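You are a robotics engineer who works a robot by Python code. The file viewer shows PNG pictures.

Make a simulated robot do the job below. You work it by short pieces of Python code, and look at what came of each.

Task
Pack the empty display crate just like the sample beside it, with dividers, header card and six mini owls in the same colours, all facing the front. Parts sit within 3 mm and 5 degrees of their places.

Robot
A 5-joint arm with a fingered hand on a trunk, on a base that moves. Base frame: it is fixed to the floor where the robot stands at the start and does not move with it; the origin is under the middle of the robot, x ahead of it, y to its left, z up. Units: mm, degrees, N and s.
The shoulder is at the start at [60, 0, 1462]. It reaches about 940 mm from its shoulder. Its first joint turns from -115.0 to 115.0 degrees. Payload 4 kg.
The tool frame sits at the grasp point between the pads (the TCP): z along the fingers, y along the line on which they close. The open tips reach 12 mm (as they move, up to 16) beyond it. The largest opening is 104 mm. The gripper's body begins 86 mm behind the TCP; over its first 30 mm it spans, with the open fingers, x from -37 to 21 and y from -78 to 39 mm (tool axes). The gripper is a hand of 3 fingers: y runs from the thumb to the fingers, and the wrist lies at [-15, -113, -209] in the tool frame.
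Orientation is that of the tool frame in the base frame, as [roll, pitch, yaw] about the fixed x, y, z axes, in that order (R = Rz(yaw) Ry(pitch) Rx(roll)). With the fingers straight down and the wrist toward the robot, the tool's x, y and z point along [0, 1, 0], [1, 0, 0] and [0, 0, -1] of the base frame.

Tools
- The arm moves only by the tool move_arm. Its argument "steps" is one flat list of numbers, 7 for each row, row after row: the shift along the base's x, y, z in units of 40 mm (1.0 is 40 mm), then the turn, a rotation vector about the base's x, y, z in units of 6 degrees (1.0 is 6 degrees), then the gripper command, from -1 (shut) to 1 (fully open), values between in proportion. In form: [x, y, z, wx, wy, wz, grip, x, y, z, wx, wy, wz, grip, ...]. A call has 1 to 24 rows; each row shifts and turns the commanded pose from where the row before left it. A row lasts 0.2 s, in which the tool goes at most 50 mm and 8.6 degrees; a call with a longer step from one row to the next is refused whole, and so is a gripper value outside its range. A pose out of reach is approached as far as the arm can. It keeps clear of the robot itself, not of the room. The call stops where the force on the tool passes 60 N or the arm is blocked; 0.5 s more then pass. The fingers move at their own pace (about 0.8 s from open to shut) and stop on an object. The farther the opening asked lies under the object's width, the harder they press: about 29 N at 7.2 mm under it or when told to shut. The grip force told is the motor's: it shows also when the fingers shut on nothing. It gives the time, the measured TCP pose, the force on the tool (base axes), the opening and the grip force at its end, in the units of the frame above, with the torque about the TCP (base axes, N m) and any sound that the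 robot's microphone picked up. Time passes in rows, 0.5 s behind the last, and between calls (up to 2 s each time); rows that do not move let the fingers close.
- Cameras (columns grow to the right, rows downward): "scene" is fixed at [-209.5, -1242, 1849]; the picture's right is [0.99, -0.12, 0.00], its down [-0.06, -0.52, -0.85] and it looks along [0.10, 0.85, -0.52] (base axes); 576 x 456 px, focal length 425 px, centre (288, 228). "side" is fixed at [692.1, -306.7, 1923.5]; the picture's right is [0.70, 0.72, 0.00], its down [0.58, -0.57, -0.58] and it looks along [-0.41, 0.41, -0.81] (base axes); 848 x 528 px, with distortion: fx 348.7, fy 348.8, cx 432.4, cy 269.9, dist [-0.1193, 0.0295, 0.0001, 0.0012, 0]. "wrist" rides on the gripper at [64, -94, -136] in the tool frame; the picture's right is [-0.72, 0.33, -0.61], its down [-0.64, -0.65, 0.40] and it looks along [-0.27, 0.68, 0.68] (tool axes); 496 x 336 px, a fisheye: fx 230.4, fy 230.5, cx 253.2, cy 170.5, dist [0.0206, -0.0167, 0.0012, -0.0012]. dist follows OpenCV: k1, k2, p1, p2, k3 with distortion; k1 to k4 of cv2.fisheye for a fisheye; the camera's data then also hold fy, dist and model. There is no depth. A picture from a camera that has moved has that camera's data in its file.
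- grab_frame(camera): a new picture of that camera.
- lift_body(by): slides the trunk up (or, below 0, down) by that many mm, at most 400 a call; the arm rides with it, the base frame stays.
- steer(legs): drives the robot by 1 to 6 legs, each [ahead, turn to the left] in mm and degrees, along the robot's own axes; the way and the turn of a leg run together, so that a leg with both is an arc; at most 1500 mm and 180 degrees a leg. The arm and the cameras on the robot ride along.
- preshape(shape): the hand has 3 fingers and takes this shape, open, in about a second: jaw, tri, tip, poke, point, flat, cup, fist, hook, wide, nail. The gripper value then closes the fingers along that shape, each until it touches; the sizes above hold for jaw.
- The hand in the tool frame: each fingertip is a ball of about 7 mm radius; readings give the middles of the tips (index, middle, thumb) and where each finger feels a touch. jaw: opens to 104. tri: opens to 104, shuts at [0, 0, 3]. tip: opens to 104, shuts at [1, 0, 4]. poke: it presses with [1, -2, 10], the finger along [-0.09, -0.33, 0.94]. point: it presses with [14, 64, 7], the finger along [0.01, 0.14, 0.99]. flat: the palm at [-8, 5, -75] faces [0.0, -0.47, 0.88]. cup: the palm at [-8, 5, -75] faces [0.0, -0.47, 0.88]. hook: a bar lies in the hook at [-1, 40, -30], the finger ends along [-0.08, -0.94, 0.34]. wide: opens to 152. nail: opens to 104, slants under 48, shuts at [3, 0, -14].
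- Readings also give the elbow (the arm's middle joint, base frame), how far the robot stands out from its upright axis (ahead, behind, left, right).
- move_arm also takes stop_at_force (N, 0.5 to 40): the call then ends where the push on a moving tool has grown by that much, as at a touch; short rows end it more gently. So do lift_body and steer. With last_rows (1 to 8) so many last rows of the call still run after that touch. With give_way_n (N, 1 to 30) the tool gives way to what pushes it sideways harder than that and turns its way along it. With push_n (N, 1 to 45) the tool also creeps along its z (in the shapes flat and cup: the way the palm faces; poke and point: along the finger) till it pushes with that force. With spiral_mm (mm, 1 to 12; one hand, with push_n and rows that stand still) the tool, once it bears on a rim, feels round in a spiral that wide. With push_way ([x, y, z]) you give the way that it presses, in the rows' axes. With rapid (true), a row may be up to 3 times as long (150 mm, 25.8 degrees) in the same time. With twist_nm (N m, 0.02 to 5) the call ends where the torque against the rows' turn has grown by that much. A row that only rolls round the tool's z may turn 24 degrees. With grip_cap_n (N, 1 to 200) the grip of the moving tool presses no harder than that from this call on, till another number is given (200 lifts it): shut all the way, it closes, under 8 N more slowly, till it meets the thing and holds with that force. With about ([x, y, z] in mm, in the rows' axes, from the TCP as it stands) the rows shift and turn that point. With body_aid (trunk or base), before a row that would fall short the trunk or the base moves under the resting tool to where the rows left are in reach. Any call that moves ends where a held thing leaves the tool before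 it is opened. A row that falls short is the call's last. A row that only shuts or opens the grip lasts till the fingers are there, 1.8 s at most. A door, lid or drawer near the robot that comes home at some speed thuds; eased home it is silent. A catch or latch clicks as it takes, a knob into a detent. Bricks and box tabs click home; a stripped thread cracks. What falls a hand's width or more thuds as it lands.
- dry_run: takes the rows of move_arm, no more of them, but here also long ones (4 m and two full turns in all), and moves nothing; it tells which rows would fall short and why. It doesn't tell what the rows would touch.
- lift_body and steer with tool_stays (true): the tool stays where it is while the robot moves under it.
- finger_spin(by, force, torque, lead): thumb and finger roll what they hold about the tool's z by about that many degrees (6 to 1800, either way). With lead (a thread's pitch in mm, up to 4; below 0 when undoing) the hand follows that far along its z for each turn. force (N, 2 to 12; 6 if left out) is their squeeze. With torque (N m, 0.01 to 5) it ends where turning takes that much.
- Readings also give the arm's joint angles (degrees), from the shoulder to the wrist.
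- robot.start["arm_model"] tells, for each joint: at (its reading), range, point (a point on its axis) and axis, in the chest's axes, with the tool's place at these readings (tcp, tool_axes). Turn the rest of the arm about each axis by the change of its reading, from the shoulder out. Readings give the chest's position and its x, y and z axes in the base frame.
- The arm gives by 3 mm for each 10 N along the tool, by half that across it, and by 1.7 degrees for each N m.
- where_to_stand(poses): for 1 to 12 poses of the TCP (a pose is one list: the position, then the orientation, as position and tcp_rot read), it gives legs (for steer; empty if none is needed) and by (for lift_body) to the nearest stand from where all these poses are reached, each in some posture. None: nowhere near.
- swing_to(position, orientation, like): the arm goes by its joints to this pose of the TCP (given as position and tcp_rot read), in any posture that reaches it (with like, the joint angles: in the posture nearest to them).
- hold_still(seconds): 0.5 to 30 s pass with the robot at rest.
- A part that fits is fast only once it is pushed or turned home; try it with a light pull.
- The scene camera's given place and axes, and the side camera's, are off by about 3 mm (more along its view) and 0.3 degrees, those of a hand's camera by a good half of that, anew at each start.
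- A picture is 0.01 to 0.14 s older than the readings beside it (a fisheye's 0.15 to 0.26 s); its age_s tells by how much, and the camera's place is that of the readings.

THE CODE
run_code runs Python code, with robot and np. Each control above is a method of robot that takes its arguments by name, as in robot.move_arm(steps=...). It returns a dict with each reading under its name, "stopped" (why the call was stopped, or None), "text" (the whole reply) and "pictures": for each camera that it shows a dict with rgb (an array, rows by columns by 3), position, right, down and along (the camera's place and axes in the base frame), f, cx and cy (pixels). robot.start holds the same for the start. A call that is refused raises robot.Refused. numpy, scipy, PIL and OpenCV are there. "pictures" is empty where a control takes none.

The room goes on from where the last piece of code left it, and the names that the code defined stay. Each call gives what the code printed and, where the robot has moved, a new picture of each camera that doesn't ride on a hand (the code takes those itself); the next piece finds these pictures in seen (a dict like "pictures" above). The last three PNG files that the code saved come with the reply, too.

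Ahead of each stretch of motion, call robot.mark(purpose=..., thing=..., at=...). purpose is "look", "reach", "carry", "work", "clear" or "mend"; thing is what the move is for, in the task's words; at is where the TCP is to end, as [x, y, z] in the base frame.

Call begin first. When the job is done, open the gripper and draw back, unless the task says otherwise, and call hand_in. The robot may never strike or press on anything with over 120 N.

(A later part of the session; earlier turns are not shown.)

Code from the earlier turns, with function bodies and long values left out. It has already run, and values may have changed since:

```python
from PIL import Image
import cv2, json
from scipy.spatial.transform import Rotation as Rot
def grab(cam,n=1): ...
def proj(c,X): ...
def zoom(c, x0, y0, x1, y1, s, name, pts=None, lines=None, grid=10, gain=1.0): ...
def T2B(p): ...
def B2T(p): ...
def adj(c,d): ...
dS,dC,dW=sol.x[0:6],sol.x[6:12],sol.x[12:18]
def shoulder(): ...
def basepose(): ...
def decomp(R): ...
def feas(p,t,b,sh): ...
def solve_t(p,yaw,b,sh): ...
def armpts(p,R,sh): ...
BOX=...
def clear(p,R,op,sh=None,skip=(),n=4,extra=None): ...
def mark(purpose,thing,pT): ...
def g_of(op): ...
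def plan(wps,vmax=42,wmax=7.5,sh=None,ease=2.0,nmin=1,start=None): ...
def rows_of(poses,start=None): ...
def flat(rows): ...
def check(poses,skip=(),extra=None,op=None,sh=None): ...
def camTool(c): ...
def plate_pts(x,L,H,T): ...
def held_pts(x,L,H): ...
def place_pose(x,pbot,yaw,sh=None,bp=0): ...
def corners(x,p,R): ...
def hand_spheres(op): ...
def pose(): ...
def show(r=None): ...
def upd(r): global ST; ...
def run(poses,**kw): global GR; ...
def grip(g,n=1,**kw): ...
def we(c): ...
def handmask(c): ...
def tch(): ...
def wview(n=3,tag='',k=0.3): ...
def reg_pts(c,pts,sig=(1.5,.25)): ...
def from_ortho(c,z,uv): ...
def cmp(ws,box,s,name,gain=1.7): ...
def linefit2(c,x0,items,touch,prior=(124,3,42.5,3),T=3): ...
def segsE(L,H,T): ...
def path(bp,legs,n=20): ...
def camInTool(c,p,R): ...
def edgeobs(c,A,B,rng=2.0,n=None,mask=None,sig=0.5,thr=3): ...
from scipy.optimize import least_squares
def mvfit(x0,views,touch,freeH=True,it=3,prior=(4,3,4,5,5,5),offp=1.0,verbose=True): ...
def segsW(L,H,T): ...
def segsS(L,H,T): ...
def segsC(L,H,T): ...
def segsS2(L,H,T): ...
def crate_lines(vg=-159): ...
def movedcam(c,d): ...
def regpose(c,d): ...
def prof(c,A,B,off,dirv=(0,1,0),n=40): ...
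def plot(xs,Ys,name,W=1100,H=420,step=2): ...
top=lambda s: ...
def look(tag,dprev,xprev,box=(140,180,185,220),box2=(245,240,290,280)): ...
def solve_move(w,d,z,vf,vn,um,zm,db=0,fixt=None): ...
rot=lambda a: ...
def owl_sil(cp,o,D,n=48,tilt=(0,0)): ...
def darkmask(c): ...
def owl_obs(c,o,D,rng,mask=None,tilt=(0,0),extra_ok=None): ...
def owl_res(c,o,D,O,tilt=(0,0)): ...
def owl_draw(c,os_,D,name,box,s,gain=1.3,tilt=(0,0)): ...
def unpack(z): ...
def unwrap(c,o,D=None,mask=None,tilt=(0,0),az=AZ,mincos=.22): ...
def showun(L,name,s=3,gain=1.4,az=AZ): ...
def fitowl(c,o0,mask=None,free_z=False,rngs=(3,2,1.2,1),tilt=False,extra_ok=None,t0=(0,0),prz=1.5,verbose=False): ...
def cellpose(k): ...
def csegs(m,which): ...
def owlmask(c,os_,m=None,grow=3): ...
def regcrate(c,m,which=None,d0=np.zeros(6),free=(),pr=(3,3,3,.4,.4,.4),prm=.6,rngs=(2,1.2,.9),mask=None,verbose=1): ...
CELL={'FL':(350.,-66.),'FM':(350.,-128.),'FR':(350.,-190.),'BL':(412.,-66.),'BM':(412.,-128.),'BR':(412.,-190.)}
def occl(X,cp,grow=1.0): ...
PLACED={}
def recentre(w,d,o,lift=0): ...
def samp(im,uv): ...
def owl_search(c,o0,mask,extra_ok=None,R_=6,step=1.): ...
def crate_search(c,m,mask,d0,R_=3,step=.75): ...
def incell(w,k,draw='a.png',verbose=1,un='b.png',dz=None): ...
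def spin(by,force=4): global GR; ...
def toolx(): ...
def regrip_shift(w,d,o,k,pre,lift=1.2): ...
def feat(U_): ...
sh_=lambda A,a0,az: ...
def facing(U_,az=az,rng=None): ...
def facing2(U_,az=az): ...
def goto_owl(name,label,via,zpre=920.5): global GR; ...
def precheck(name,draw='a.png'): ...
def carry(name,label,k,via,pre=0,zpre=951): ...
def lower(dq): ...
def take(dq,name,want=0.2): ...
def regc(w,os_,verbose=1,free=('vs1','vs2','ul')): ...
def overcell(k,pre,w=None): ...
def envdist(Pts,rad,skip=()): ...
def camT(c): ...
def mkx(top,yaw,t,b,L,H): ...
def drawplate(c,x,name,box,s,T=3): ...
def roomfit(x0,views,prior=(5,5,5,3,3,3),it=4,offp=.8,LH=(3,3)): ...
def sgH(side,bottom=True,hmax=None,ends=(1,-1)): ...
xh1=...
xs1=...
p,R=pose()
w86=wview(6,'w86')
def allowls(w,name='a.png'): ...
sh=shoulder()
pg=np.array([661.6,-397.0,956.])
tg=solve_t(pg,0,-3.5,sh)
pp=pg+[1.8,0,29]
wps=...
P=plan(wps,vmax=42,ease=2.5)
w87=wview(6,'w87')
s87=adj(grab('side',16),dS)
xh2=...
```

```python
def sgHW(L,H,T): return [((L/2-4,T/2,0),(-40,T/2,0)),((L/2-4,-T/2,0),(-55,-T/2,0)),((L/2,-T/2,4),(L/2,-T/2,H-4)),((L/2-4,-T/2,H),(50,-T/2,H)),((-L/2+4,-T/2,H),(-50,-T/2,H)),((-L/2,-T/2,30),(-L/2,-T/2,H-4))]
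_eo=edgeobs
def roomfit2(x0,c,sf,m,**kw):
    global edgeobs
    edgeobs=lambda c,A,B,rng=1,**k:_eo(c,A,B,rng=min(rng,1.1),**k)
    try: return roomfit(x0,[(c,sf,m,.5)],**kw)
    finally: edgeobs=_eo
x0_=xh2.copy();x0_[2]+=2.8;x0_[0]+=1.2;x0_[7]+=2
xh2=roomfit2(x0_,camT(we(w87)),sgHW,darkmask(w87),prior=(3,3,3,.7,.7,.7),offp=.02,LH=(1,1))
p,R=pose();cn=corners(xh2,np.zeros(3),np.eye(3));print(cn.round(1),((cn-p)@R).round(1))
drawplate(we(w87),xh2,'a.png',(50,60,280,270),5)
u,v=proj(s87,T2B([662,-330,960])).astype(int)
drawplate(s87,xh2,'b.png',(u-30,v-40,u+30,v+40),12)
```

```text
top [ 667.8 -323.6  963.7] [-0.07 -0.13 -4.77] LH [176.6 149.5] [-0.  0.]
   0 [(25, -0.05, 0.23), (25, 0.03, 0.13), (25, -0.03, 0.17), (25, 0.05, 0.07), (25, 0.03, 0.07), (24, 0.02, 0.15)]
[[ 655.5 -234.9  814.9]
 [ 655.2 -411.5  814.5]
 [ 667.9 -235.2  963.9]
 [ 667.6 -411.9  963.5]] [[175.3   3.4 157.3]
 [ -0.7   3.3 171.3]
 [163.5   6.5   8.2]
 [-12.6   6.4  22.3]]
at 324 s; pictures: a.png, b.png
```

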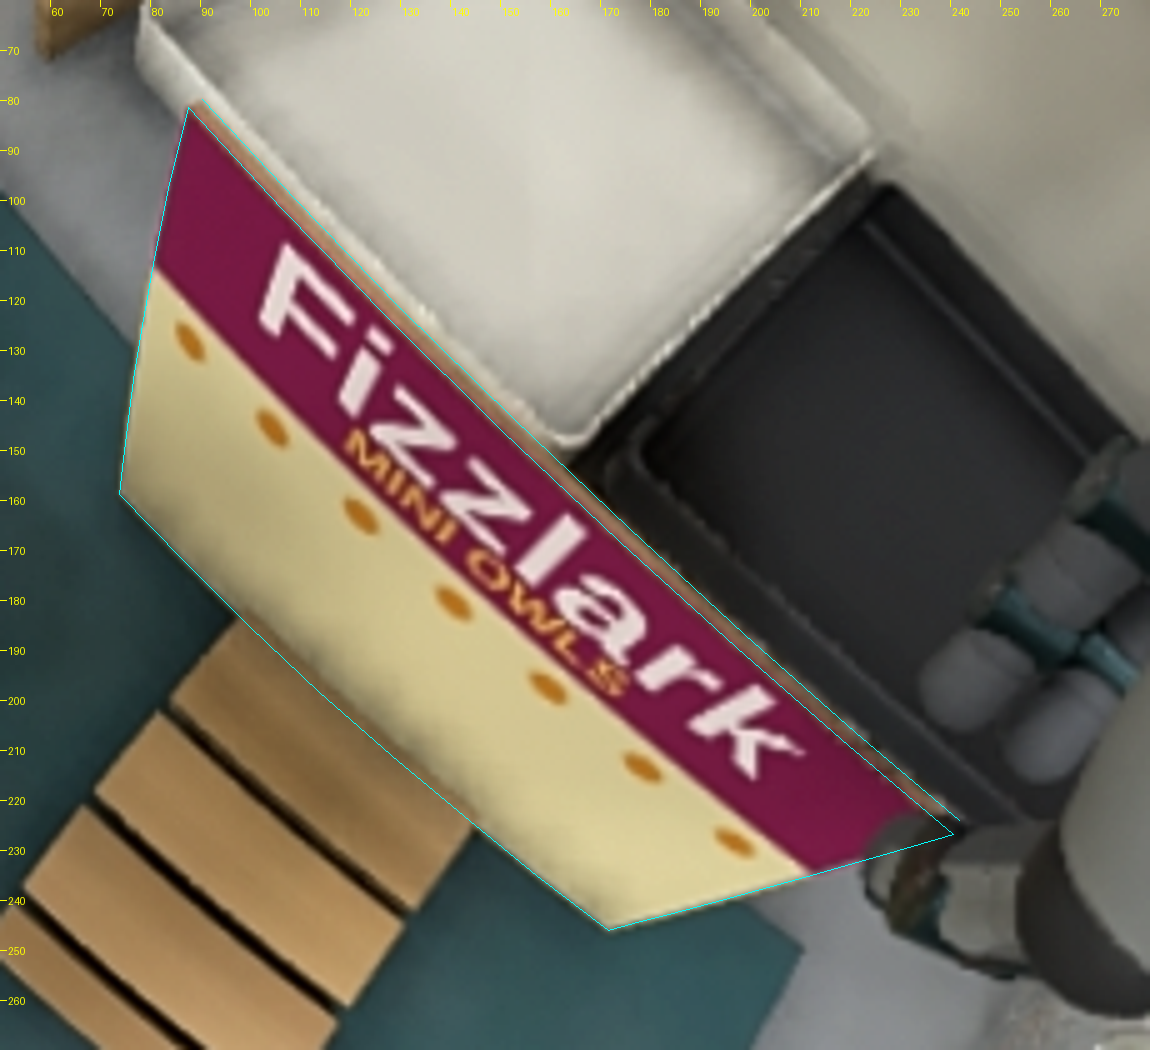

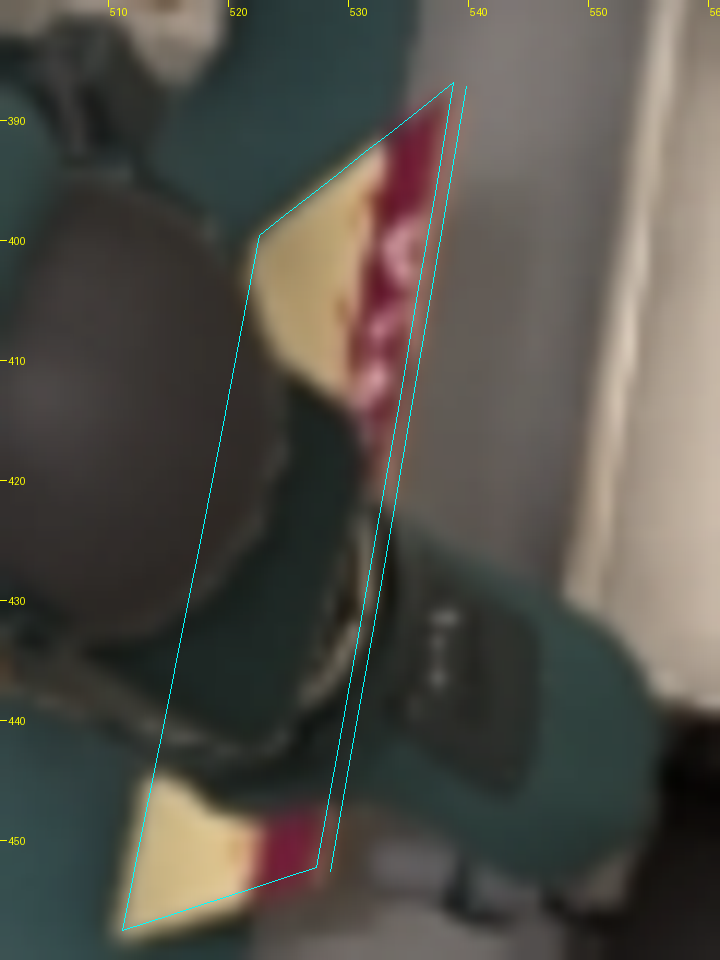

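```python
sh=shoulder();pg=np.array([666.5,-394.6,954.5]);tg=solve_t(pg,-.07,-4.6,sh);print(tg)
p,R=pose()
P=plan([(667.8,-394.8,975,tg,-4.5,g_of(20)),(*pg,tg,-4.6,g_of(15))],vmax=10,ease=1.5)
r=run(P+[P[-1]],stop_at_force=3)
w88=wview(6,'w88')
xh3=roomfit2(xh2,camT(we(w88)),sgHW,darkmask(w88),prior=(2,2,2,.5,.5,.5),offp=.02,LH=(.2,.2))
p,R=pose();cn=corners(xh3,np.zeros(3),np.eye(3));print(((cn-p)@R).round(1))
drawplate(we(w88),xh3,'a.png',(50,50,290,270),5)
```

```text
4.076782991985022
t 325.7 p [ 666.6 -394.   953. ] est [ 666.5 -394.5  954.1] ytb [-0.12  4.11 -4.49] F [ 0.4 -0.   0.6] w 14.0 gf 0.1 stop None
   [[5.7, 14.4, 4.3], [-10.8, 15.2, 4.0], [1.0, -15.7, 4.5]] None []
top [ 667.8 -325.2  964.9] [-0.28  0.3  -5.55] LH [176.6 149.6] [0. 0.]
   0 [(5, 0.36, 0.34), (23, -0.04, 0.14), (25, 0.01, 0.16), (25, -0.04, 0.07), (25, 0.06, 0.07), (19, -0.02, 0.22)]
[[ 1.665e+02 -2.100e+00  1.276e+02]
 [-9.700e+00 -2.600e+00  1.392e+02]
 [ 1.566e+02  4.000e-01 -2.170e+01]
 [-1.960e+01 -1.000e-01 -1.000e+01]]
at 326 s; pictures: scene, side, a.png
```

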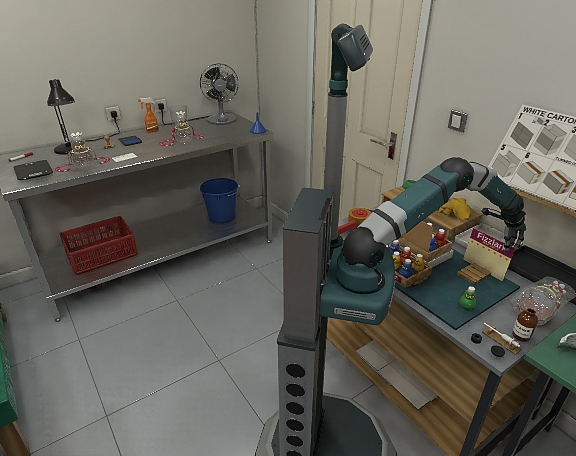

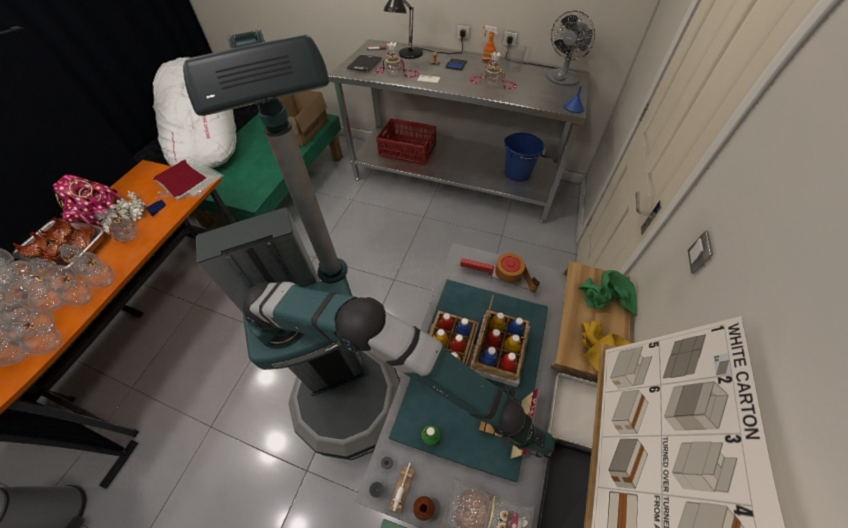

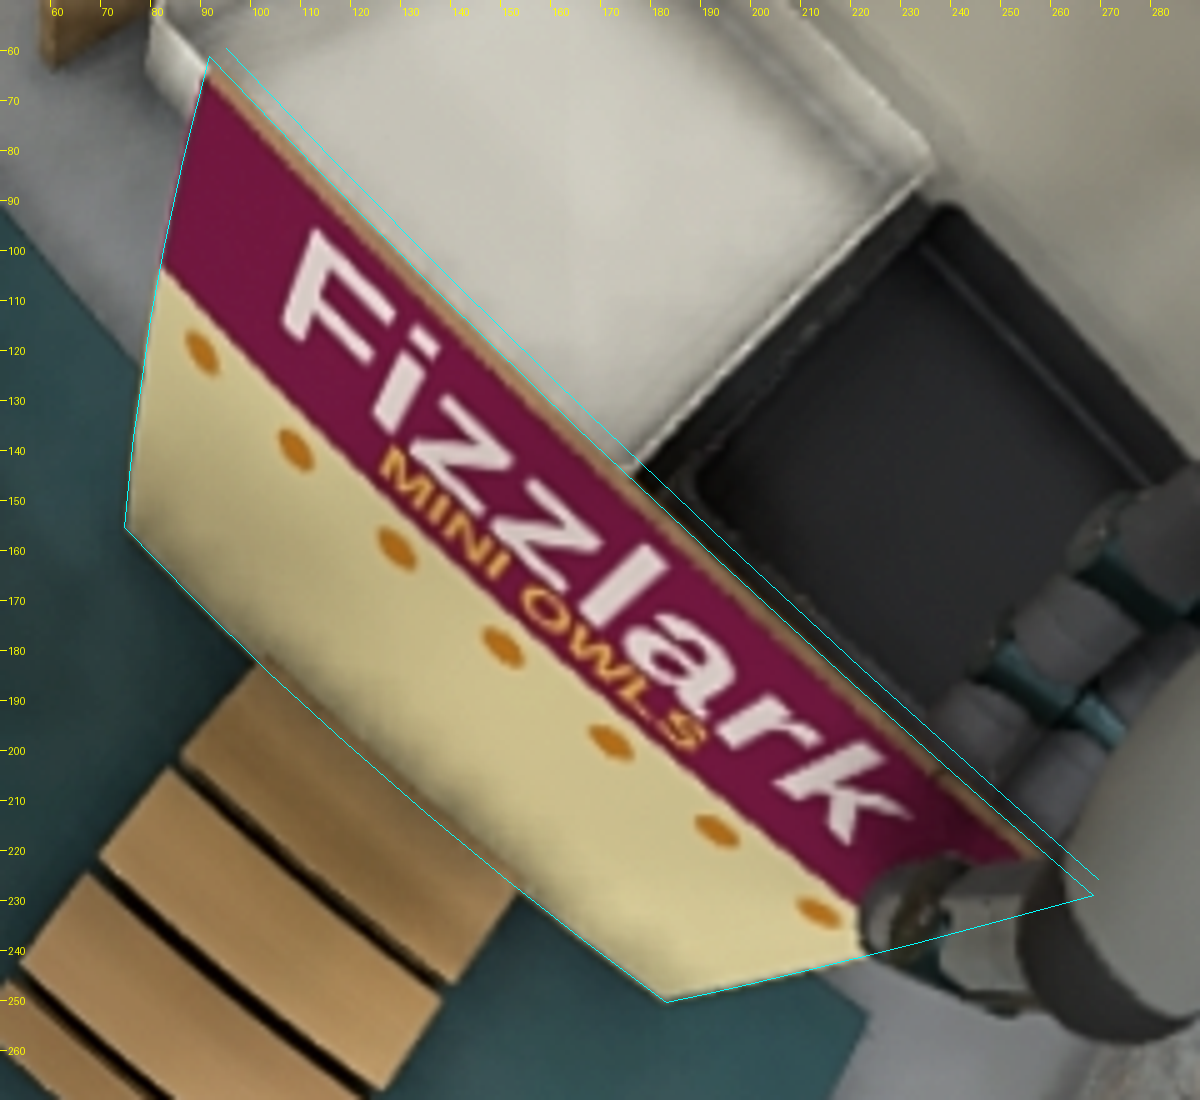

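```python
names='grab wview we adj proj zoom cmp ortho saveortho two2 pose rawpose shoulder basepose decomp feas solve_t shoulder_line armpts clear check plan run nudge grip g_of drive arc_end path mark show upd tch camTool camInTool camT mvfit roomfit roomfit2 sgHW mkx drawplate corners plate_room plate_lines place_pose darkmask owlmask regc regcrate movedcam regpose csegs solve_move allowls held_pts T2B B2T'.split()
print(BOX.keys() if isinstance(BOX,dict) else BOX)
print(xh2,xh3,xs1)
print(pose())
```

```text
grab (cam, n=1)
wview (n=3, tag='', k=0.3)
we (c)
adj (c, d)
proj (c, X)
zoom (c, x0, y0, x1, y1, s, name, pts=None, lines=None, grid=10, gain=1.0)
cmp (ws, box, s, name, gain=1.7)
ortho (c, z, u0, u1, v0, v1, s, gain=1.3)
saveortho (im, u0, u1, v0, v1, s, g, name, lines=False)
two2 (c, name, z=851.0, v=-98, gain=1.8)
pose ()
rawpose ()
shoulder ()
basepose ()
decomp (R)
feas (p, t, b, sh)
solve_t (p, yaw, b, sh)
shoulder_line (p, R, u_sh)
armpts (p, R, sh)
clear (p, R, op, sh=None, skip=(), n=4, extra=None)
check (poses, skip=(), extra=None, op=None, sh=None)
run (poses, **kw)
nudge (ds, rv=None, g=None, **kw)
grip (g, n=1, **kw)
g_of (op)
drive (legs, **kw)
arc_end (bp, legs)
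path (bp, legs, n=20)
mark (purpose, thing, pT)
show (r=None)
upd (r)
tch ()
camTool (c)
camInTool (c, p, R)
camT (c)
mvfit (x0, views, touch, freeH=True, it=3, prior=(4, 3, 4, 5, 5, 5), offp=1.0, verbose=True)
roomfit (x0, views, prior=(5, 5, 5, 3, 3, 3), it=4, offp=0.8, LH=(3, 3))
roomfit2 (x0, c, sf, m, **kw)
sgHW (L, H, T)
mkx (top, yaw, t, b, L, H)
drawplate (c, x, name, box, s, T=3)
corners (x, p, R)
plate_room (x, c=None)
plate_lines (x, c=None, T=3)
place_pose (x, pbot, yaw, sh=None, bp=0)
darkmask (c)
owlmask (c, os_, m=None, grow=3)
regc (w, os_, verbose=1, free=('vs1', 'vs2', 'ul'))
regcrate (c, m, which=None, d0=array([0., 0., 0., 0., 0., 0.]), free=(), pr=(3, 3, 3, 0.4, 0.4, 0.4), prm=0.6, rngs=(2, 1.2, 0.9), mask=None, verbose=1)
movedcam (c, d)
regpose (c, d)
csegs (m, which)
solve_move (w, d, z, vf, vn, um, zm, db=0, fixt=None)
allowls (w, name='a.png')
held_pts (x, L, H)
T2B (p)
B2T (p)
dict_keys(['mat', 'sample', 'sowls', 'shdr', 'crF', 'crB', 'crL', 'crR', 'rack', 'hdr0', 'hdr1', 'hdr2', 'bottle', 'bag', 'longin', 's2in', 's1in'])
[ 667.77338189 -323.56421951  963.73005469 -124.86074029 -124.68914345
    5.05115225  176.64340579  149.53352436] [ 667.78616315 -325.21871472  964.94721071 -124.85727503 -124.27230393
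    6.34996456  176.56610717  149.62829929] [ 4.77202352e+02 -9.62221217e+01  1.00674156e+03  1.27428633e+02
  1.27898435e+02  1.72855632e-01  1.78116937e+02  1.50000000e+02]
(array([ 666.60020936, -394.68177316,  954.03724873]), array([[-0.00358566,  0.9968106 , -0.07972305],
       [ 0.99748123, -0.00208241, -0.07090039],
       [-0.07084028, -0.07977647, -0.9942924 ]]))
at 326 s; pictures: none, as the robot has not moved
```

```python
w=grab('wrist',3);Image.fromarray(np.clip(w['f32']*1.5,0,255).astype(np.uint8)).resize((992,672),Image.BICUBIC).save('a.png')
s=grab('side',3);Image.fromarray(s['rgb']).resize((1272,792),Image.BICUBIC).save('b.png')
```

```text
at 326 s; pictures: a.png, b.png
```

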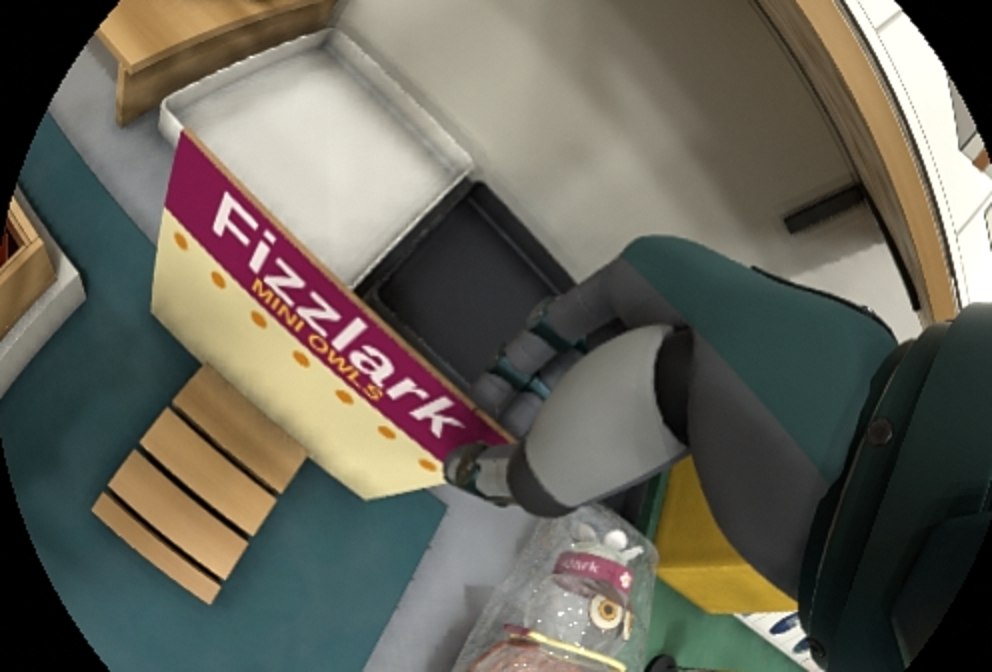

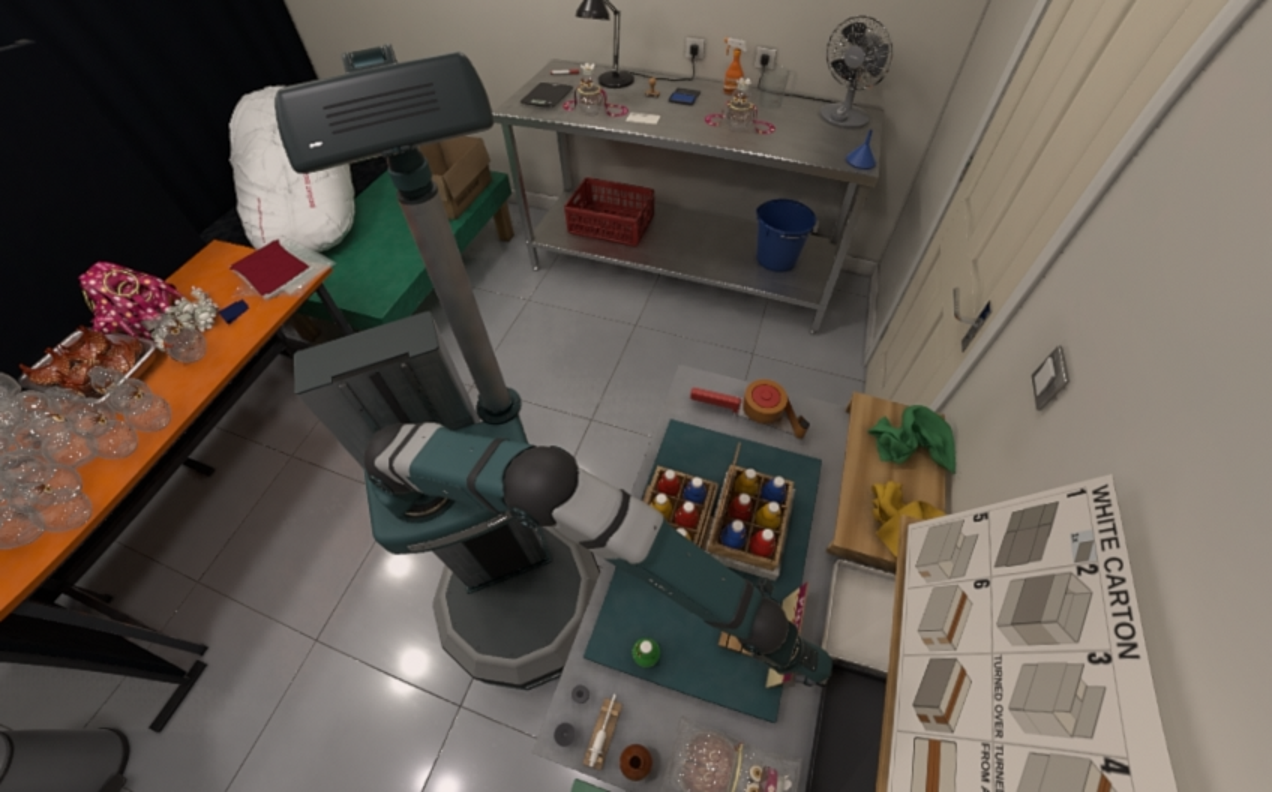

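```python
mark('reach','header card',pose()[0])
r=grip(-1,1,grip_cap_n=24)
w89=wview(3,'hdr closed')
Image.fromarray(np.clip(w89['f32']*1.5,0,255).astype(np.uint8)).resize((992,672),Image.BICUBIC).save('a.png')
print(r['text'])
```

```text
t 327.1 p [ 666.7 -395.2  954. ] est [ 666.6 -394.8  954. ] ytb [-0.14  4.21 -4.59] F [ 0.6  0.  -0.3] w 0.2 gf 24.4 stop None
   [[6.8, 6.5, 3.9], [-9.7, 7.1, 2.7], [0.6, -4.3, 3.0]] [[8.2, 1.1, 4.0], [-9.9, 2.1, 3.1], [0.5, -1.3, 3.8]] ['mean force: [0.02, -0.19, -0.11]']
time_s: 327.1
position: [774.0, -40.0, 954.0]
tcp_rot: [-175.4, 4.2, 117.9]
wrist_force: [0.5, 0.3, -0.3]
mean force: [0.02, -0.19, -0.11]
torque: [-0.02, 0.02, -0.04]
gripper_width: 0.2
grip_force: 24.4
shape: jaw
fingertips: [[6.8, 6.5, 3.9], [-9.7, 7.1, 2.7], [0.6, -4.3, 3.0]]
touch: [[8.2, 1.1, 4.0], [-9.9, 2.1, 3.1], [0.5, -1.3, 3.8]]
joint angles: [-42.4, 56.6, 0.0, 68.6, 0.0, 22.1, -7.5]
elbow: [395.6, -198.3, 1342.5]
joints allow a turn about the tool's z of: [0.0, 0.0]
trunk travel left (down, up): [-703.0, 287.0]
robot x, y, heading: [59.6, -294.6, -20.9]
stands out: [624.0, 286.0, 539.0, 326.0]
chest position: [60.2, -289.3, 1189.5]
chest axes: [[0.9341, -0.3571, -0.0001], [0.3571, 0.9341, -0.0002], [0.0002, 0.0001, 1.0]]
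at 327 s; pictures: scene, side, a.png
```

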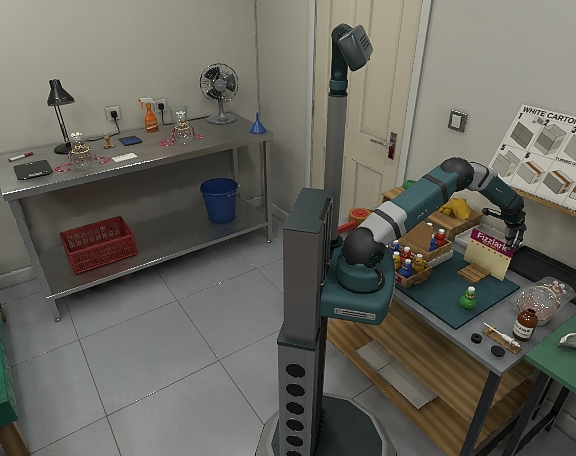

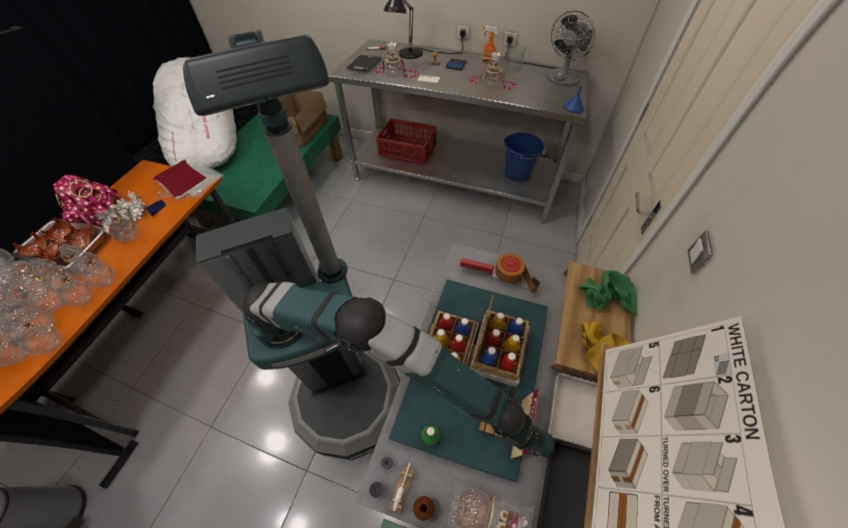

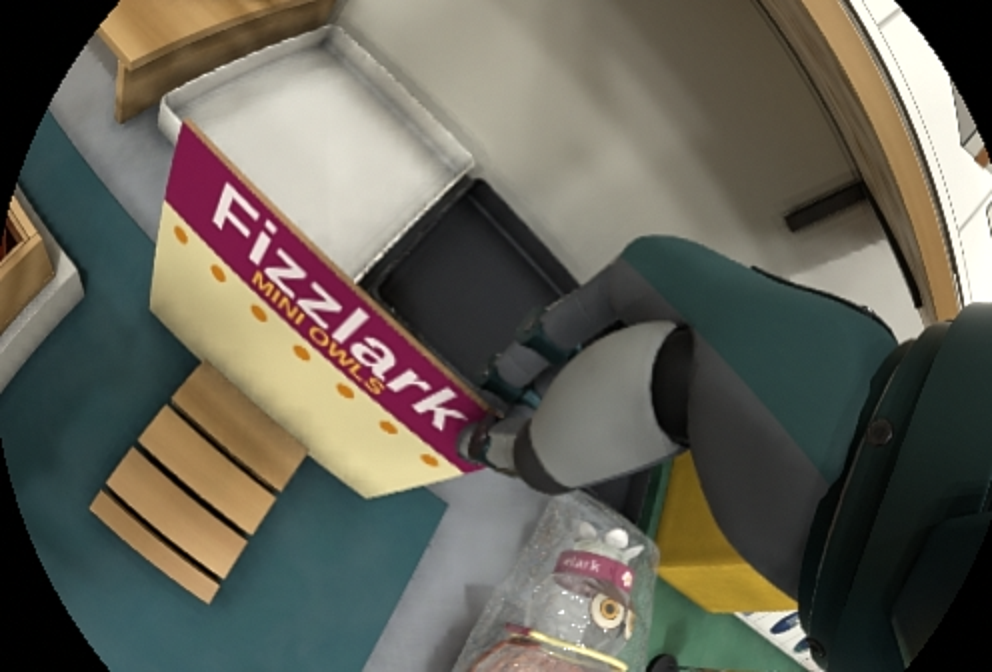

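```python
xh4=roomfit2(xh3,camT(we(w89)),sgHW,darkmask(w89),LH=(.5,.5))
drawplate(we(w89),xh4,'a.png',(60,50,270,260),5)
p,R=w89['pose']
def room2tool(x,p,R):
    return np.r_[R.T@(x[:3]-p),np.degrees(Rot.from_matrix(R.T@Rot.from_rotvec(np.radians(x[3:6])).as_matrix()).as_rotvec()),x[6:8]]
xH=room2tool(xh4,p,R);print(xH.round(2));print(corners(xH,p,R).round(1))
xH=mvfit(xH,[(camTool(w89),sgHW,darkmask(w89),None,.5)],tch(),freeH=False)[:8];print(corners(xH,p,R).round(1))
```

```text
top [ 668.7 -324.4  964.2] [-0.21  0.46 -5.6 ] LH [176.8 149.4] [ 0.  -0.2]
   0 [(25, -0.08, 0.08), (24, 0.08, 0.11), (25, -0.01, 0.22), (25, 0.03, 0.07), (25, 0.0, 0.09), (22, 0.04, 0.21)]
[ 6.9800e+01  1.0000e+00 -1.5370e+01  1.0400e+00  3.6300e+00  2.0000e-02
  1.7682e+02  1.4937e+02]
[[ 654.4 -237.2  814.9]
 [ 653.8 -414.   816.3]
 [ 668.9 -236.   963.5]
 [ 668.4 -412.8  964.9]]
z [ 6.9790e+01  1.0200e+00 -1.5460e+01  1.0000e+00  3.6800e+00 -3.0000e-02
  1.7682e+02  1.4937e+02  0.0000e+00 -0.0000e+00]
   0 [(174, -0.06, 0.1), (190, 0.07, 0.13), (90, -0.01, 0.16), (27, 0.07, 0.07), (27, -0.0, 0.08), (52, 0.02, 0.2)]
[[ 654.4 -237.   815. ]
 [ 654.  -413.9  816.3]
 [ 668.9 -236.   963.7]
 [ 668.5 -412.8  964.9]]
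at 327 s; pictures: a.png
```

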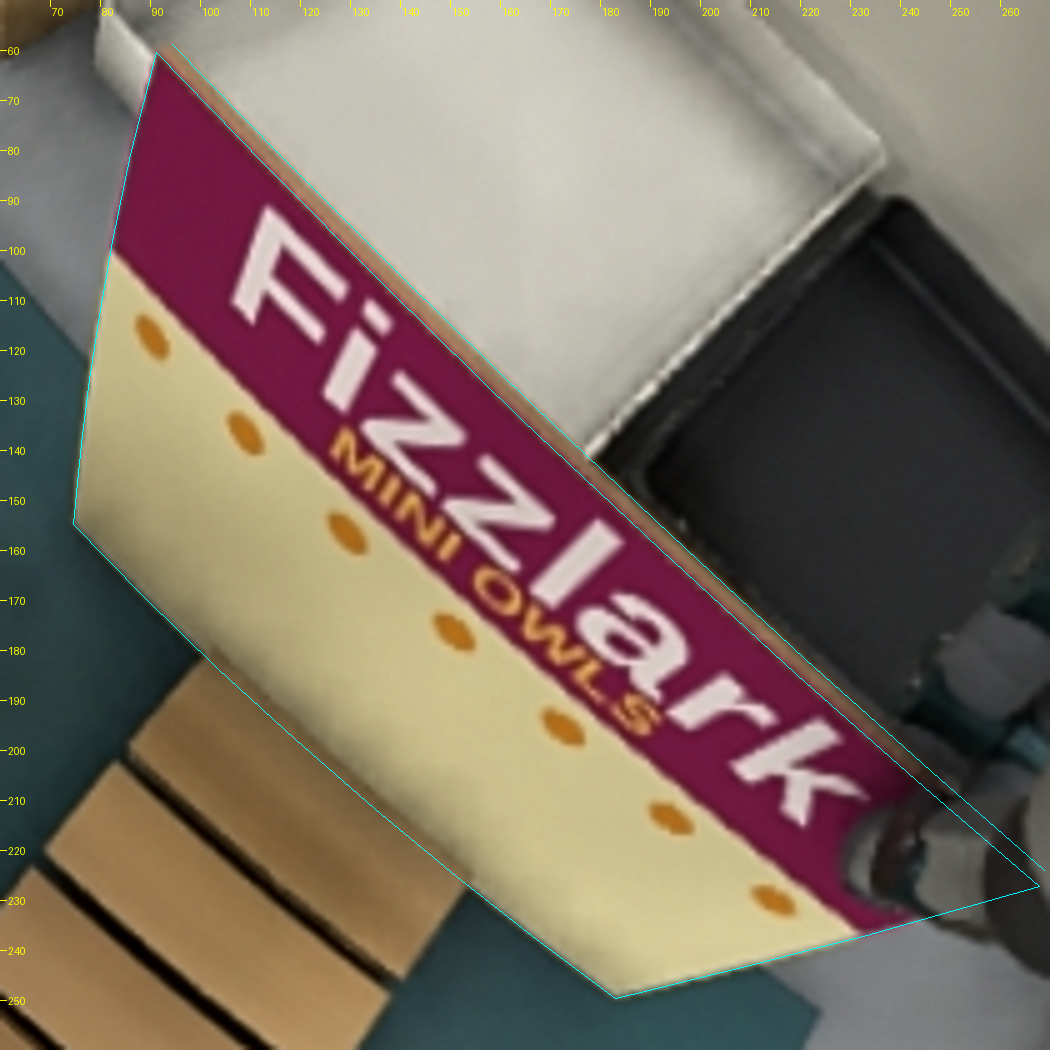

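```python
for k in('hdr0','hdr1','hdr2'): BOX.pop(k,None)
p,R=pose();_,t,b=decomp(R)
ex=held_pts(xH,xH[6],xH[7])
P=plan([[p[0]+1.2,p[1],p[2]+13,t,b,-1],[p[0]+2.3,p[1],p[2]+28,t,b,-1],[p[0]-6,p[1]-1,p[2]+66,t,-2,-1]],vmax=20,ease=2.5)
check(P,extra=ex,op=0)
for q,Rq,g in P: print(corners(xH,q,Rq)[:2].round(1).tolist())
mark('carry','header card',P[-1][0])
r=run(P)
w90=wview(3,'hdr lifted')
xH1=mvfit(xH,[(camTool(w90),sgHW,darkmask(w90),None,.5)],tch(),freeH=False)[:8]
def drawheld(w,x,name,box,s,T=3,gain=1.4):
    P_=plate_pts(x,0,0,0);L,H=x[6:8]
    zoom(camTool(w),*box,s,name,gain=gain,lines=[[P_(L/2,n,0),P_(-L/2,n,0),P_(-L/2,n,H),P_(L/2,n,H),P_(L/2,n,0)] for n in(-T/2,)]+[[P_(L/2,T/2,0),P_(-L/2,T/2,0)]])
drawheld(w90,xH1,'a.png',(50,45,270,265),4)
```

```text
6 rows; clearance [(-1.5, 'rack', 'held', 0), (7.2, 'mat', 'held', 0), (45.9, 'sample', 'held', 0), (73.7, 'bag', 'held', 5), (77.5, 'sowls', 'held', 0)] wrist dist 617
[[654.6, -237.1, 818.7], [654.4, -413.9, 820.0]]
[[655.6, -237.1, 829.9], [655.4, -413.9, 831.2]]
[[656.5, -237.1, 848.6], [656.3, -413.9, 849.9]]
[[656.7, -237.4, 866.9], [655.8, -414.2, 868.2]]
[[656.3, -237.8, 877.3], [654.7, -414.6, 878.6]]
[[656.0, -238.0, 880.6], [654.0, -414.8, 881.9]]
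t 328.5 p [ 661.9 -394.4 1019.1] est [ 661.  -395.7 1019.8] ytb [-0.64  4.   -2.  ] F [ 0.5 -0.4 -0.4] w 0.2 gf 24.0 stop None
   [[6.8, 6.5, 3.9], [-9.7, 7.1, 2.7], [0.6, -4.3, 3.0]] [[7.4, 1.9, 4.7], [-10.2, 3.2, 3.5], [1.3, -1.5, 3.4]] []
z [ 68.71   0.9  -15.68   2.97   3.7   -1.88 176.82 149.37   0.    -0.  ]
   0 [(27, 0.38, 1.09), (186, -0.0, 0.28), (36, -0.08, 0.59), (6, 0.15, 0.09), (27, 0.07, 0.07), (54, 0.0, 0.16)]
at 329 s; pictures: scene, side, a.png
```

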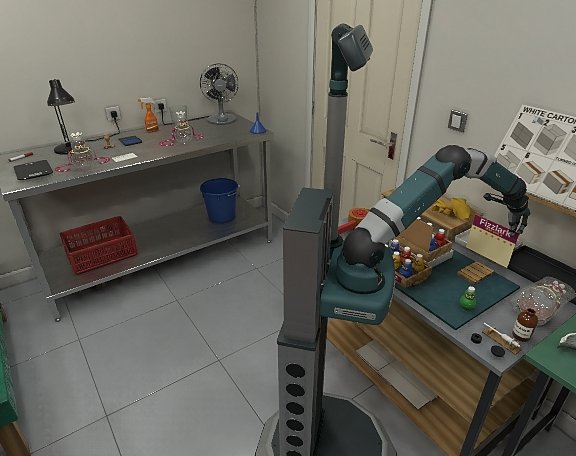

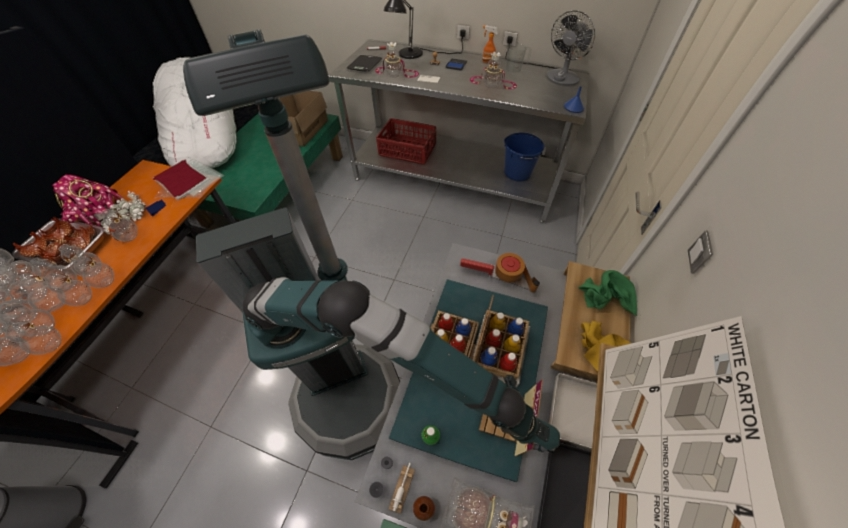

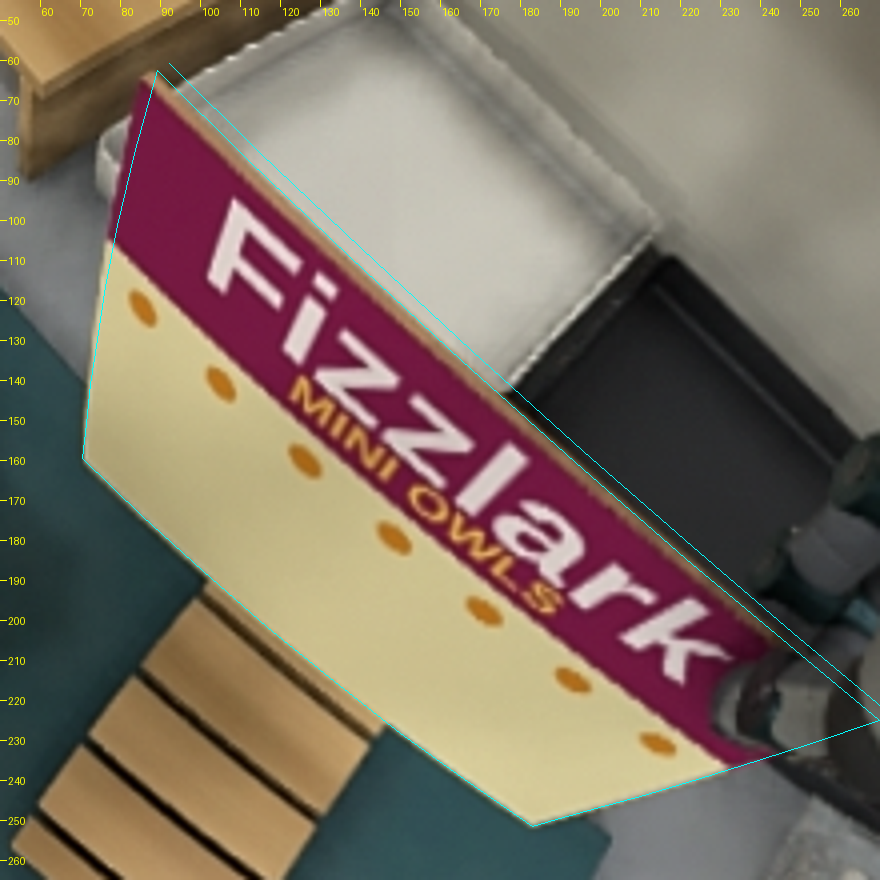

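```python
def samp(im,uv): return cv2.remap(im,(uv[None,:,0]-.5).astype(np.float32),(uv[None,:,1]-.5).astype(np.float32),cv2.INTER_CUBIC)[0]
LH_,HH_=xH[6],xH[7]
S_,Hh_=np.meshgrid(np.arange(-LH_/2+3,LH_/2-2,1.25),np.arange(3,HH_-25,1.25));GP=np.c_[S_.ravel(),np.full(S_.size,-1.5),Hh_.ravel()]
def cardpts(x,G): return G@Rot.from_rotvec(np.radians(x[3:6])).as_matrix().T+x[:3]
uv0=proj(camTool(w89),cardpts(xH,GP));m0=darkmask(w89);ok=~m0[uv0[:,1].astype(int),uv0[:,0].astype(int)];GP=GP[ok];uv0=uv0[ok];GP=GP[GP[:,2]<75];uv0=proj(camTool(w89),cardpts(xH,GP))
def texfit(w,x0,verbose=True):
    c=camTool(w);x=x0[:6].copy()
    for sg in(3,1.5,.7):
        T0=samp(cv2.GaussianBlur(w89['f32'],(0,0),sg),uv0);im=cv2.GaussianBlur(w['f32'],(0,0),sg)
        inner=(np.abs(GP[:,0])<LH_/2-2-3*sg)&(GP[:,2]>2+3*sg)
        G=GP[inner];T0=T0[inner];B=np.c_[np.ones(len(G)),G[:,0]/90,G[:,2]/75]
        def res(x):
            I=samp(im,proj(c,cardpts(x,G)));out=[]
            for k in range(3):
                A=np.c_[B*T0[:,k:k+1],np.ones(len(G))];out.append(I[:,k]-A@np.linalg.lstsq(A,I[:,k],rcond=None)[0])
            Rm=Rot.from_rotvec(np.radians(x[3:6])).as_matrix()
            return np.r_[np.concatenate(out)/20,(tch()-x[:3])@Rm[:,1]/.7]
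        def jac(x):
            return np.array([(res(x+e*.15)-res(x-e*.15))/.3 for e in np.eye(6)]).T
        o=least_squares(res,x,jac=jac,max_nfev=15);x=o.x
    if verbose: print('tex',x.round(2),'rms',round(float(np.sqrt((o.fun**2).mean())*20),2))
    return np.r_[x,LH_,HH_]
np.set_printoptions(suppress=True)
xt=texfit(w90,xH1)
xH1=mvfit(xt,[(camTool(w90),sgHW,darkmask(w90),None,.5)],tch(),freeH=False)[:8]
drawheld(w90,xH1,'a.png',(50,45,270,265),4)
print(corners(xH1,*pose()).round(1))
```

```text
tex [ 70.3   -1.04 -14.76   2.22   3.14  -1.87] rms 2.64
z [ 70.4   -1.06 -14.83   2.22   3.09  -1.84 176.82 149.37   0.    -0.  ]
   0 [(175, -0.08, 0.13), (191, 0.07, 0.13), (91, -0.01, 0.17), (27, 0.06, 0.06), (27, -0.01, 0.05), (52, 0.01, 0.07)]
[[ 648.3 -238.   879.8]
 [ 651.8 -414.8  882.4]
 [ 659.4 -235.6 1028.7]
 [ 663.  -412.3 1031.3]]
at 329 s; pictures: a.png
```

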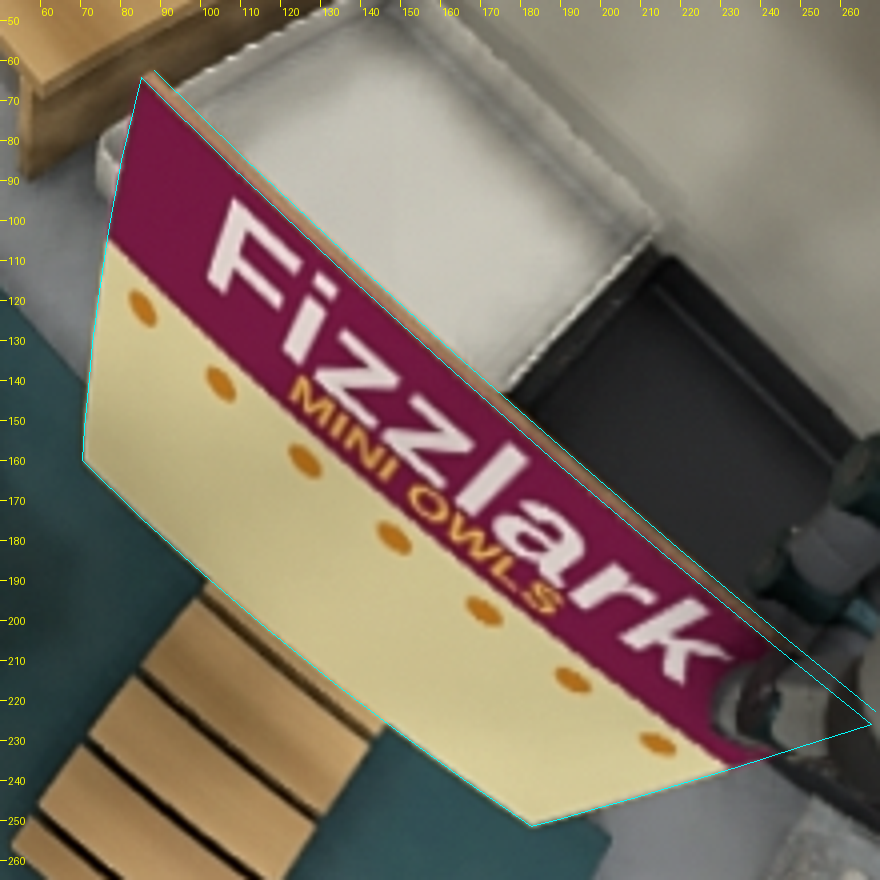

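```python
bp0=basepose();sh0=shoulder();print(bp0,sh0)
ex=held_pts(xH1,LH_,HH_)
for dist in(0,60,80,100,120,140):
    h=np.radians(bp0[2]);sh=sh0-dist*np.array([np.cos(h),np.sin(h),0])
    try:
        p_,R_,tp=place_pose(xH1,(451.3,-130.5,825),0,sh=sh)
        print(dist,sh.round(0),'tp',round(tp,1),p_.round(1),np.round(decomp(R_),1),corners(xH1,p_,R_).round(0).tolist(),clear(p_,R_,0,sh,n=3))
    except Exception as e: print(dist,e)
c_,r_,n_=hand_spheres(0);print([(n,q.round(0).tolist(),round(float(r),1)) for q,r,n in zip(c_,r_,n_) if q[1]>10 and q[2]>-70])
```

```text
[ -84.17300658 -288.54154807  -48.6       ] [ -41.55430819 -329.01051227 1189.494     ]
0 [ -42. -329. 1189.] tp -11.9 [ 450.6 -228.7  945.7] [-2.2 -8.9  1.9] [[451.0, -44.0, 843.0], [451.0, -217.0, 807.0], [451.0, -75.0, 989.0], [451.0, -248.0, 953.0]] [(31.4, 'shdr', 'finger'), (45.0, 'BR', 'ttip'), (46.7, 'sowls', 'finger')]
60 [ -81. -284. 1189.] tp -8.4 [ 450.6 -221.   951.5] [-2.1 -5.3  2. ] [[451.0, -43.0, 838.0], [451.0, -218.0, 812.0], [451.0, -65.0, 986.0], [451.0, -240.0, 960.0]] [(22.5, 'shdr', 'finger'), (41.7, 'sowls', 'finger'), (45.1, 'BR', 'ttip')]
80 [ -94. -269. 1189.] tp -7.3 [ 450.6 -218.6  953.2] [-2.1 -4.2  2. ] [[451.0, -43.0, 836.0], [451.0, -218.0, 814.0], [451.0, -62.0, 984.0], [451.0, -237.0, 962.0]] [(19.6, 'shdr', 'finger'), (40.4, 'sowls', 'finger'), (45.3, 'BR', 'ttip')]
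100 [-108. -254. 1189.] tp -6.2 [ 450.6 -216.2  954.8] [-2.  -3.2  2.1] [[451.0, -43.0, 835.0], [451.0, -218.0, 815.0], [451.0, -59.0, 983.0], [451.0, -235.0, 964.0]] [(16.8, 'shdr', 'finger'), (39.3, 'sowls', 'finger'), (45.5, 'BR', 'ttip')]
120 [-121. -239. 1189.] tp -5.2 [ 450.6 -214.   956.3] [-2.  -2.2  2.1] [[451.0, -42.0, 833.0], [451.0, -219.0, 817.0], [451.0, -56.0, 982.0], [451.0, -232.0, 966.0]] [(14.0, 'shdr', 'finger'), (38.4, 'sowls', 'finger'), (45.9, 'BR', 'ttip')]
140 [-134. -224. 1189.] tp -4.3 [ 450.6 -211.8  957.7] [-1.9 -1.2  2.1] [[451.0, -42.0, 832.0], [451.0, -219.0, 818.0], [451.0, -54.0, 981.0], [451.0, -230.0, 967.0]] [(11.2, 'shdr', 'finger'), (37.6, 'sowls', 'finger'), (46.3, 'BR', 'ttip')]
[('finger', [8.0, 32.0, -60.0], 10.0), ('finger', [7.0, 32.0, -46.0], 10.0), ('finger', [7.0, 33.0, -31.0], 10.0), ('finger', [7.0, 33.0, -31.0], 10.0), ('finger', [7.0, 29.0, -26.0], 9.6), ('finger', [6.0, 25.0, -20.0], 9.2), ('finger', [6.0, 21.0, -14.0], 8.9), ('finger', [6.0, 17.0, -9.0], 8.5), ('tip', [6.0, 17.0, -9.0], 8.5), ('tip', [6.0, 14.0, -5.0], 8.0), ('tip', [6.0, 11.0, -0.0], 7.5), ('finger', [-14.0, 34.0, -60.0], 10.0), ('finger', [-14.0, 35.0, -46.0], 10.0), ('finger', [-13.0, 37.0, -31.0], 10.0), ('finger', [-13.0, 37.0, -31.0], 10.0), ('finger', [-12.0, 32.0, -26.0], 9.6), ('finger', [-12.0, 28.0, -20.0], 9.2), ('finger', [-12.0, 24.0, -14.0], 8.9), ('finger', [-11.0, 19.0, -9.0], 8.5), ('tip', [-11.0, 19.0, -9.0], 8.5), ('tip', [-11.0, 15.0, -5.0], 8.0), ('tip', [-11.0, 11.0, -0.0], 7.5)]
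at 329 s; pictures: none, as the robot has not moved
```

```python
def held_dense(x):
    Q=cardpts(x,np.array([[s,0,h] for s in np.linspace(-LH_/2,LH_/2,23) for h in np.linspace(0,HH_,7)]));return Q,np.full(len(Q),1.5)
ex=held_dense(xH1)
P1=plan([[625,-405,1048,3.5,0,-1],[510,-425,1066,2.5,2,-1]],vmax=36,ease=2)
check(P1,extra=ex,op=0)
q,Rq,_=P1[-1];print(np.round(decomp(Rq),1),corners(xH1,q,Rq).round(0).tolist())
print(robot.dry_run(steps=flat(rows_of(P1)))['text'])
h=np.radians(bp0[2]);dv=-135*np.array([np.cos(h),np.sin(h),0])
for k in np.linspace(0,1,6): print(clear(q+k*dv,Rq,0,sh0+k*dv,extra=ex,n=3))
print(corners(xH1,q+dv,Rq).round(0).tolist())
p2,R2,tp=place_pose(xH1,(449,-130.5,925),0,sh=sh0+dv);_,t2,b2=decomp(R2);print(p2,t2,b2)
P2=plan([[*p2,t2,b2,-1]],sh=sh0+dv,start=(q+dv,Rq),vmax=30)
check(P2,extra=ex,op=0,sh=sh0+dv)
for a,b_,g in P2: print(corners(xH1,a,b_).round(0).tolist())
```

```text
7 rows; clearance [(42.6, 'sample', 'held', 0), (55.1, 'bag', 'held', 4), (55.9, 'rack', 'held', 0), (68.9, 'sowls', 'held', 2), (74.3, 'mat', 'held', 0), (86.5, 'green', 'held', 6)] wrist dist 595
[-8.   2.5  2. ] [[527.0, -265.0, 929.0], [508.0, -441.0, 927.0], [528.0, -267.0, 1079.0], [509.0, -442.0, 1077.0]]
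every row is in reach
fingertips at the last pose, as now bent (base frame): [[652.0, -130.0, 1062.0], [659.0, -147.0, 1064.0], [644.0, -140.0, 1063.0]]
[(69.8, 'bag', 'held'), (73.0, 'sample', 'held'), (83.6, 'sowls', 'held')]
[(56.1, 'sample', 'held'), (63.3, 'sowls', 'held'), (65.2, 'shdr', 'held')]
[(39.6, 'shdr', 'held'), (42.3, 'sample', 'held'), (43.8, 'sowls', 'held')]
[(17.4, 'shdr', 'held'), (34.2, 'sowls', 'held'), (35.0, 'sample', 'held')]
[(17.9, 'shdr', 'held'), (37.3, 'sample', 'held'), (37.7, 'BR', 'held')]
[(22.6, 'BR', 'held'), (35.8, 'shdr', 'held'), (39.6, 'BM', 'held')]
[[438.0, -164.0, 929.0], [419.0, -340.0, 927.0], [439.0, -165.0, 1079.0], [420.0, -341.0, 1077.0]]
[ 448.28851296 -212.29997861 1057.33265469] -1.4663105520772066 2.12078305515938
6 rows; clearance [(22.7, 'BR', 'held', 0), (25.2, 'shdr', 'held', 5), (28.5, 'BM', 'held', 1), (32.2, 'BL', 'held', 3), (32.3, 'sample', 'held', 5), (57.6, 'sowls', 'held', 1)] wrist dist 463
[[439.0, -156.0, 929.0], [421.0, -332.0, 927.0], [439.0, -158.0, 1079.0], [421.0, -334.0, 1076.0]]
[[441.0, -133.0, 930.0], [427.0, -309.0, 925.0], [441.0, -137.0, 1079.0], [427.0, -313.0, 1074.0]]
[[444.0, -103.0, 931.0], [434.0, -279.0, 923.0], [444.0, -109.0, 1080.0], [434.0, -286.0, 1072.0]]
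[[446.0, -72.0, 931.0], [442.0, -249.0, 920.0], [446.0, -82.0, 1080.0], [442.0, -258.0, 1069.0]]
[[448.0, -50.0, 932.0], [447.0, -226.0, 919.0], [448.0, -61.0, 1081.0], [447.0, -237.0, 1068.0]]
[[449.0, -42.0, 932.0], [449.0, -219.0, 918.0], [449.0, -54.0, 1081.0], [449.0, -230.0, 1067.0]]
at 329 s; pictures: scene, side
```

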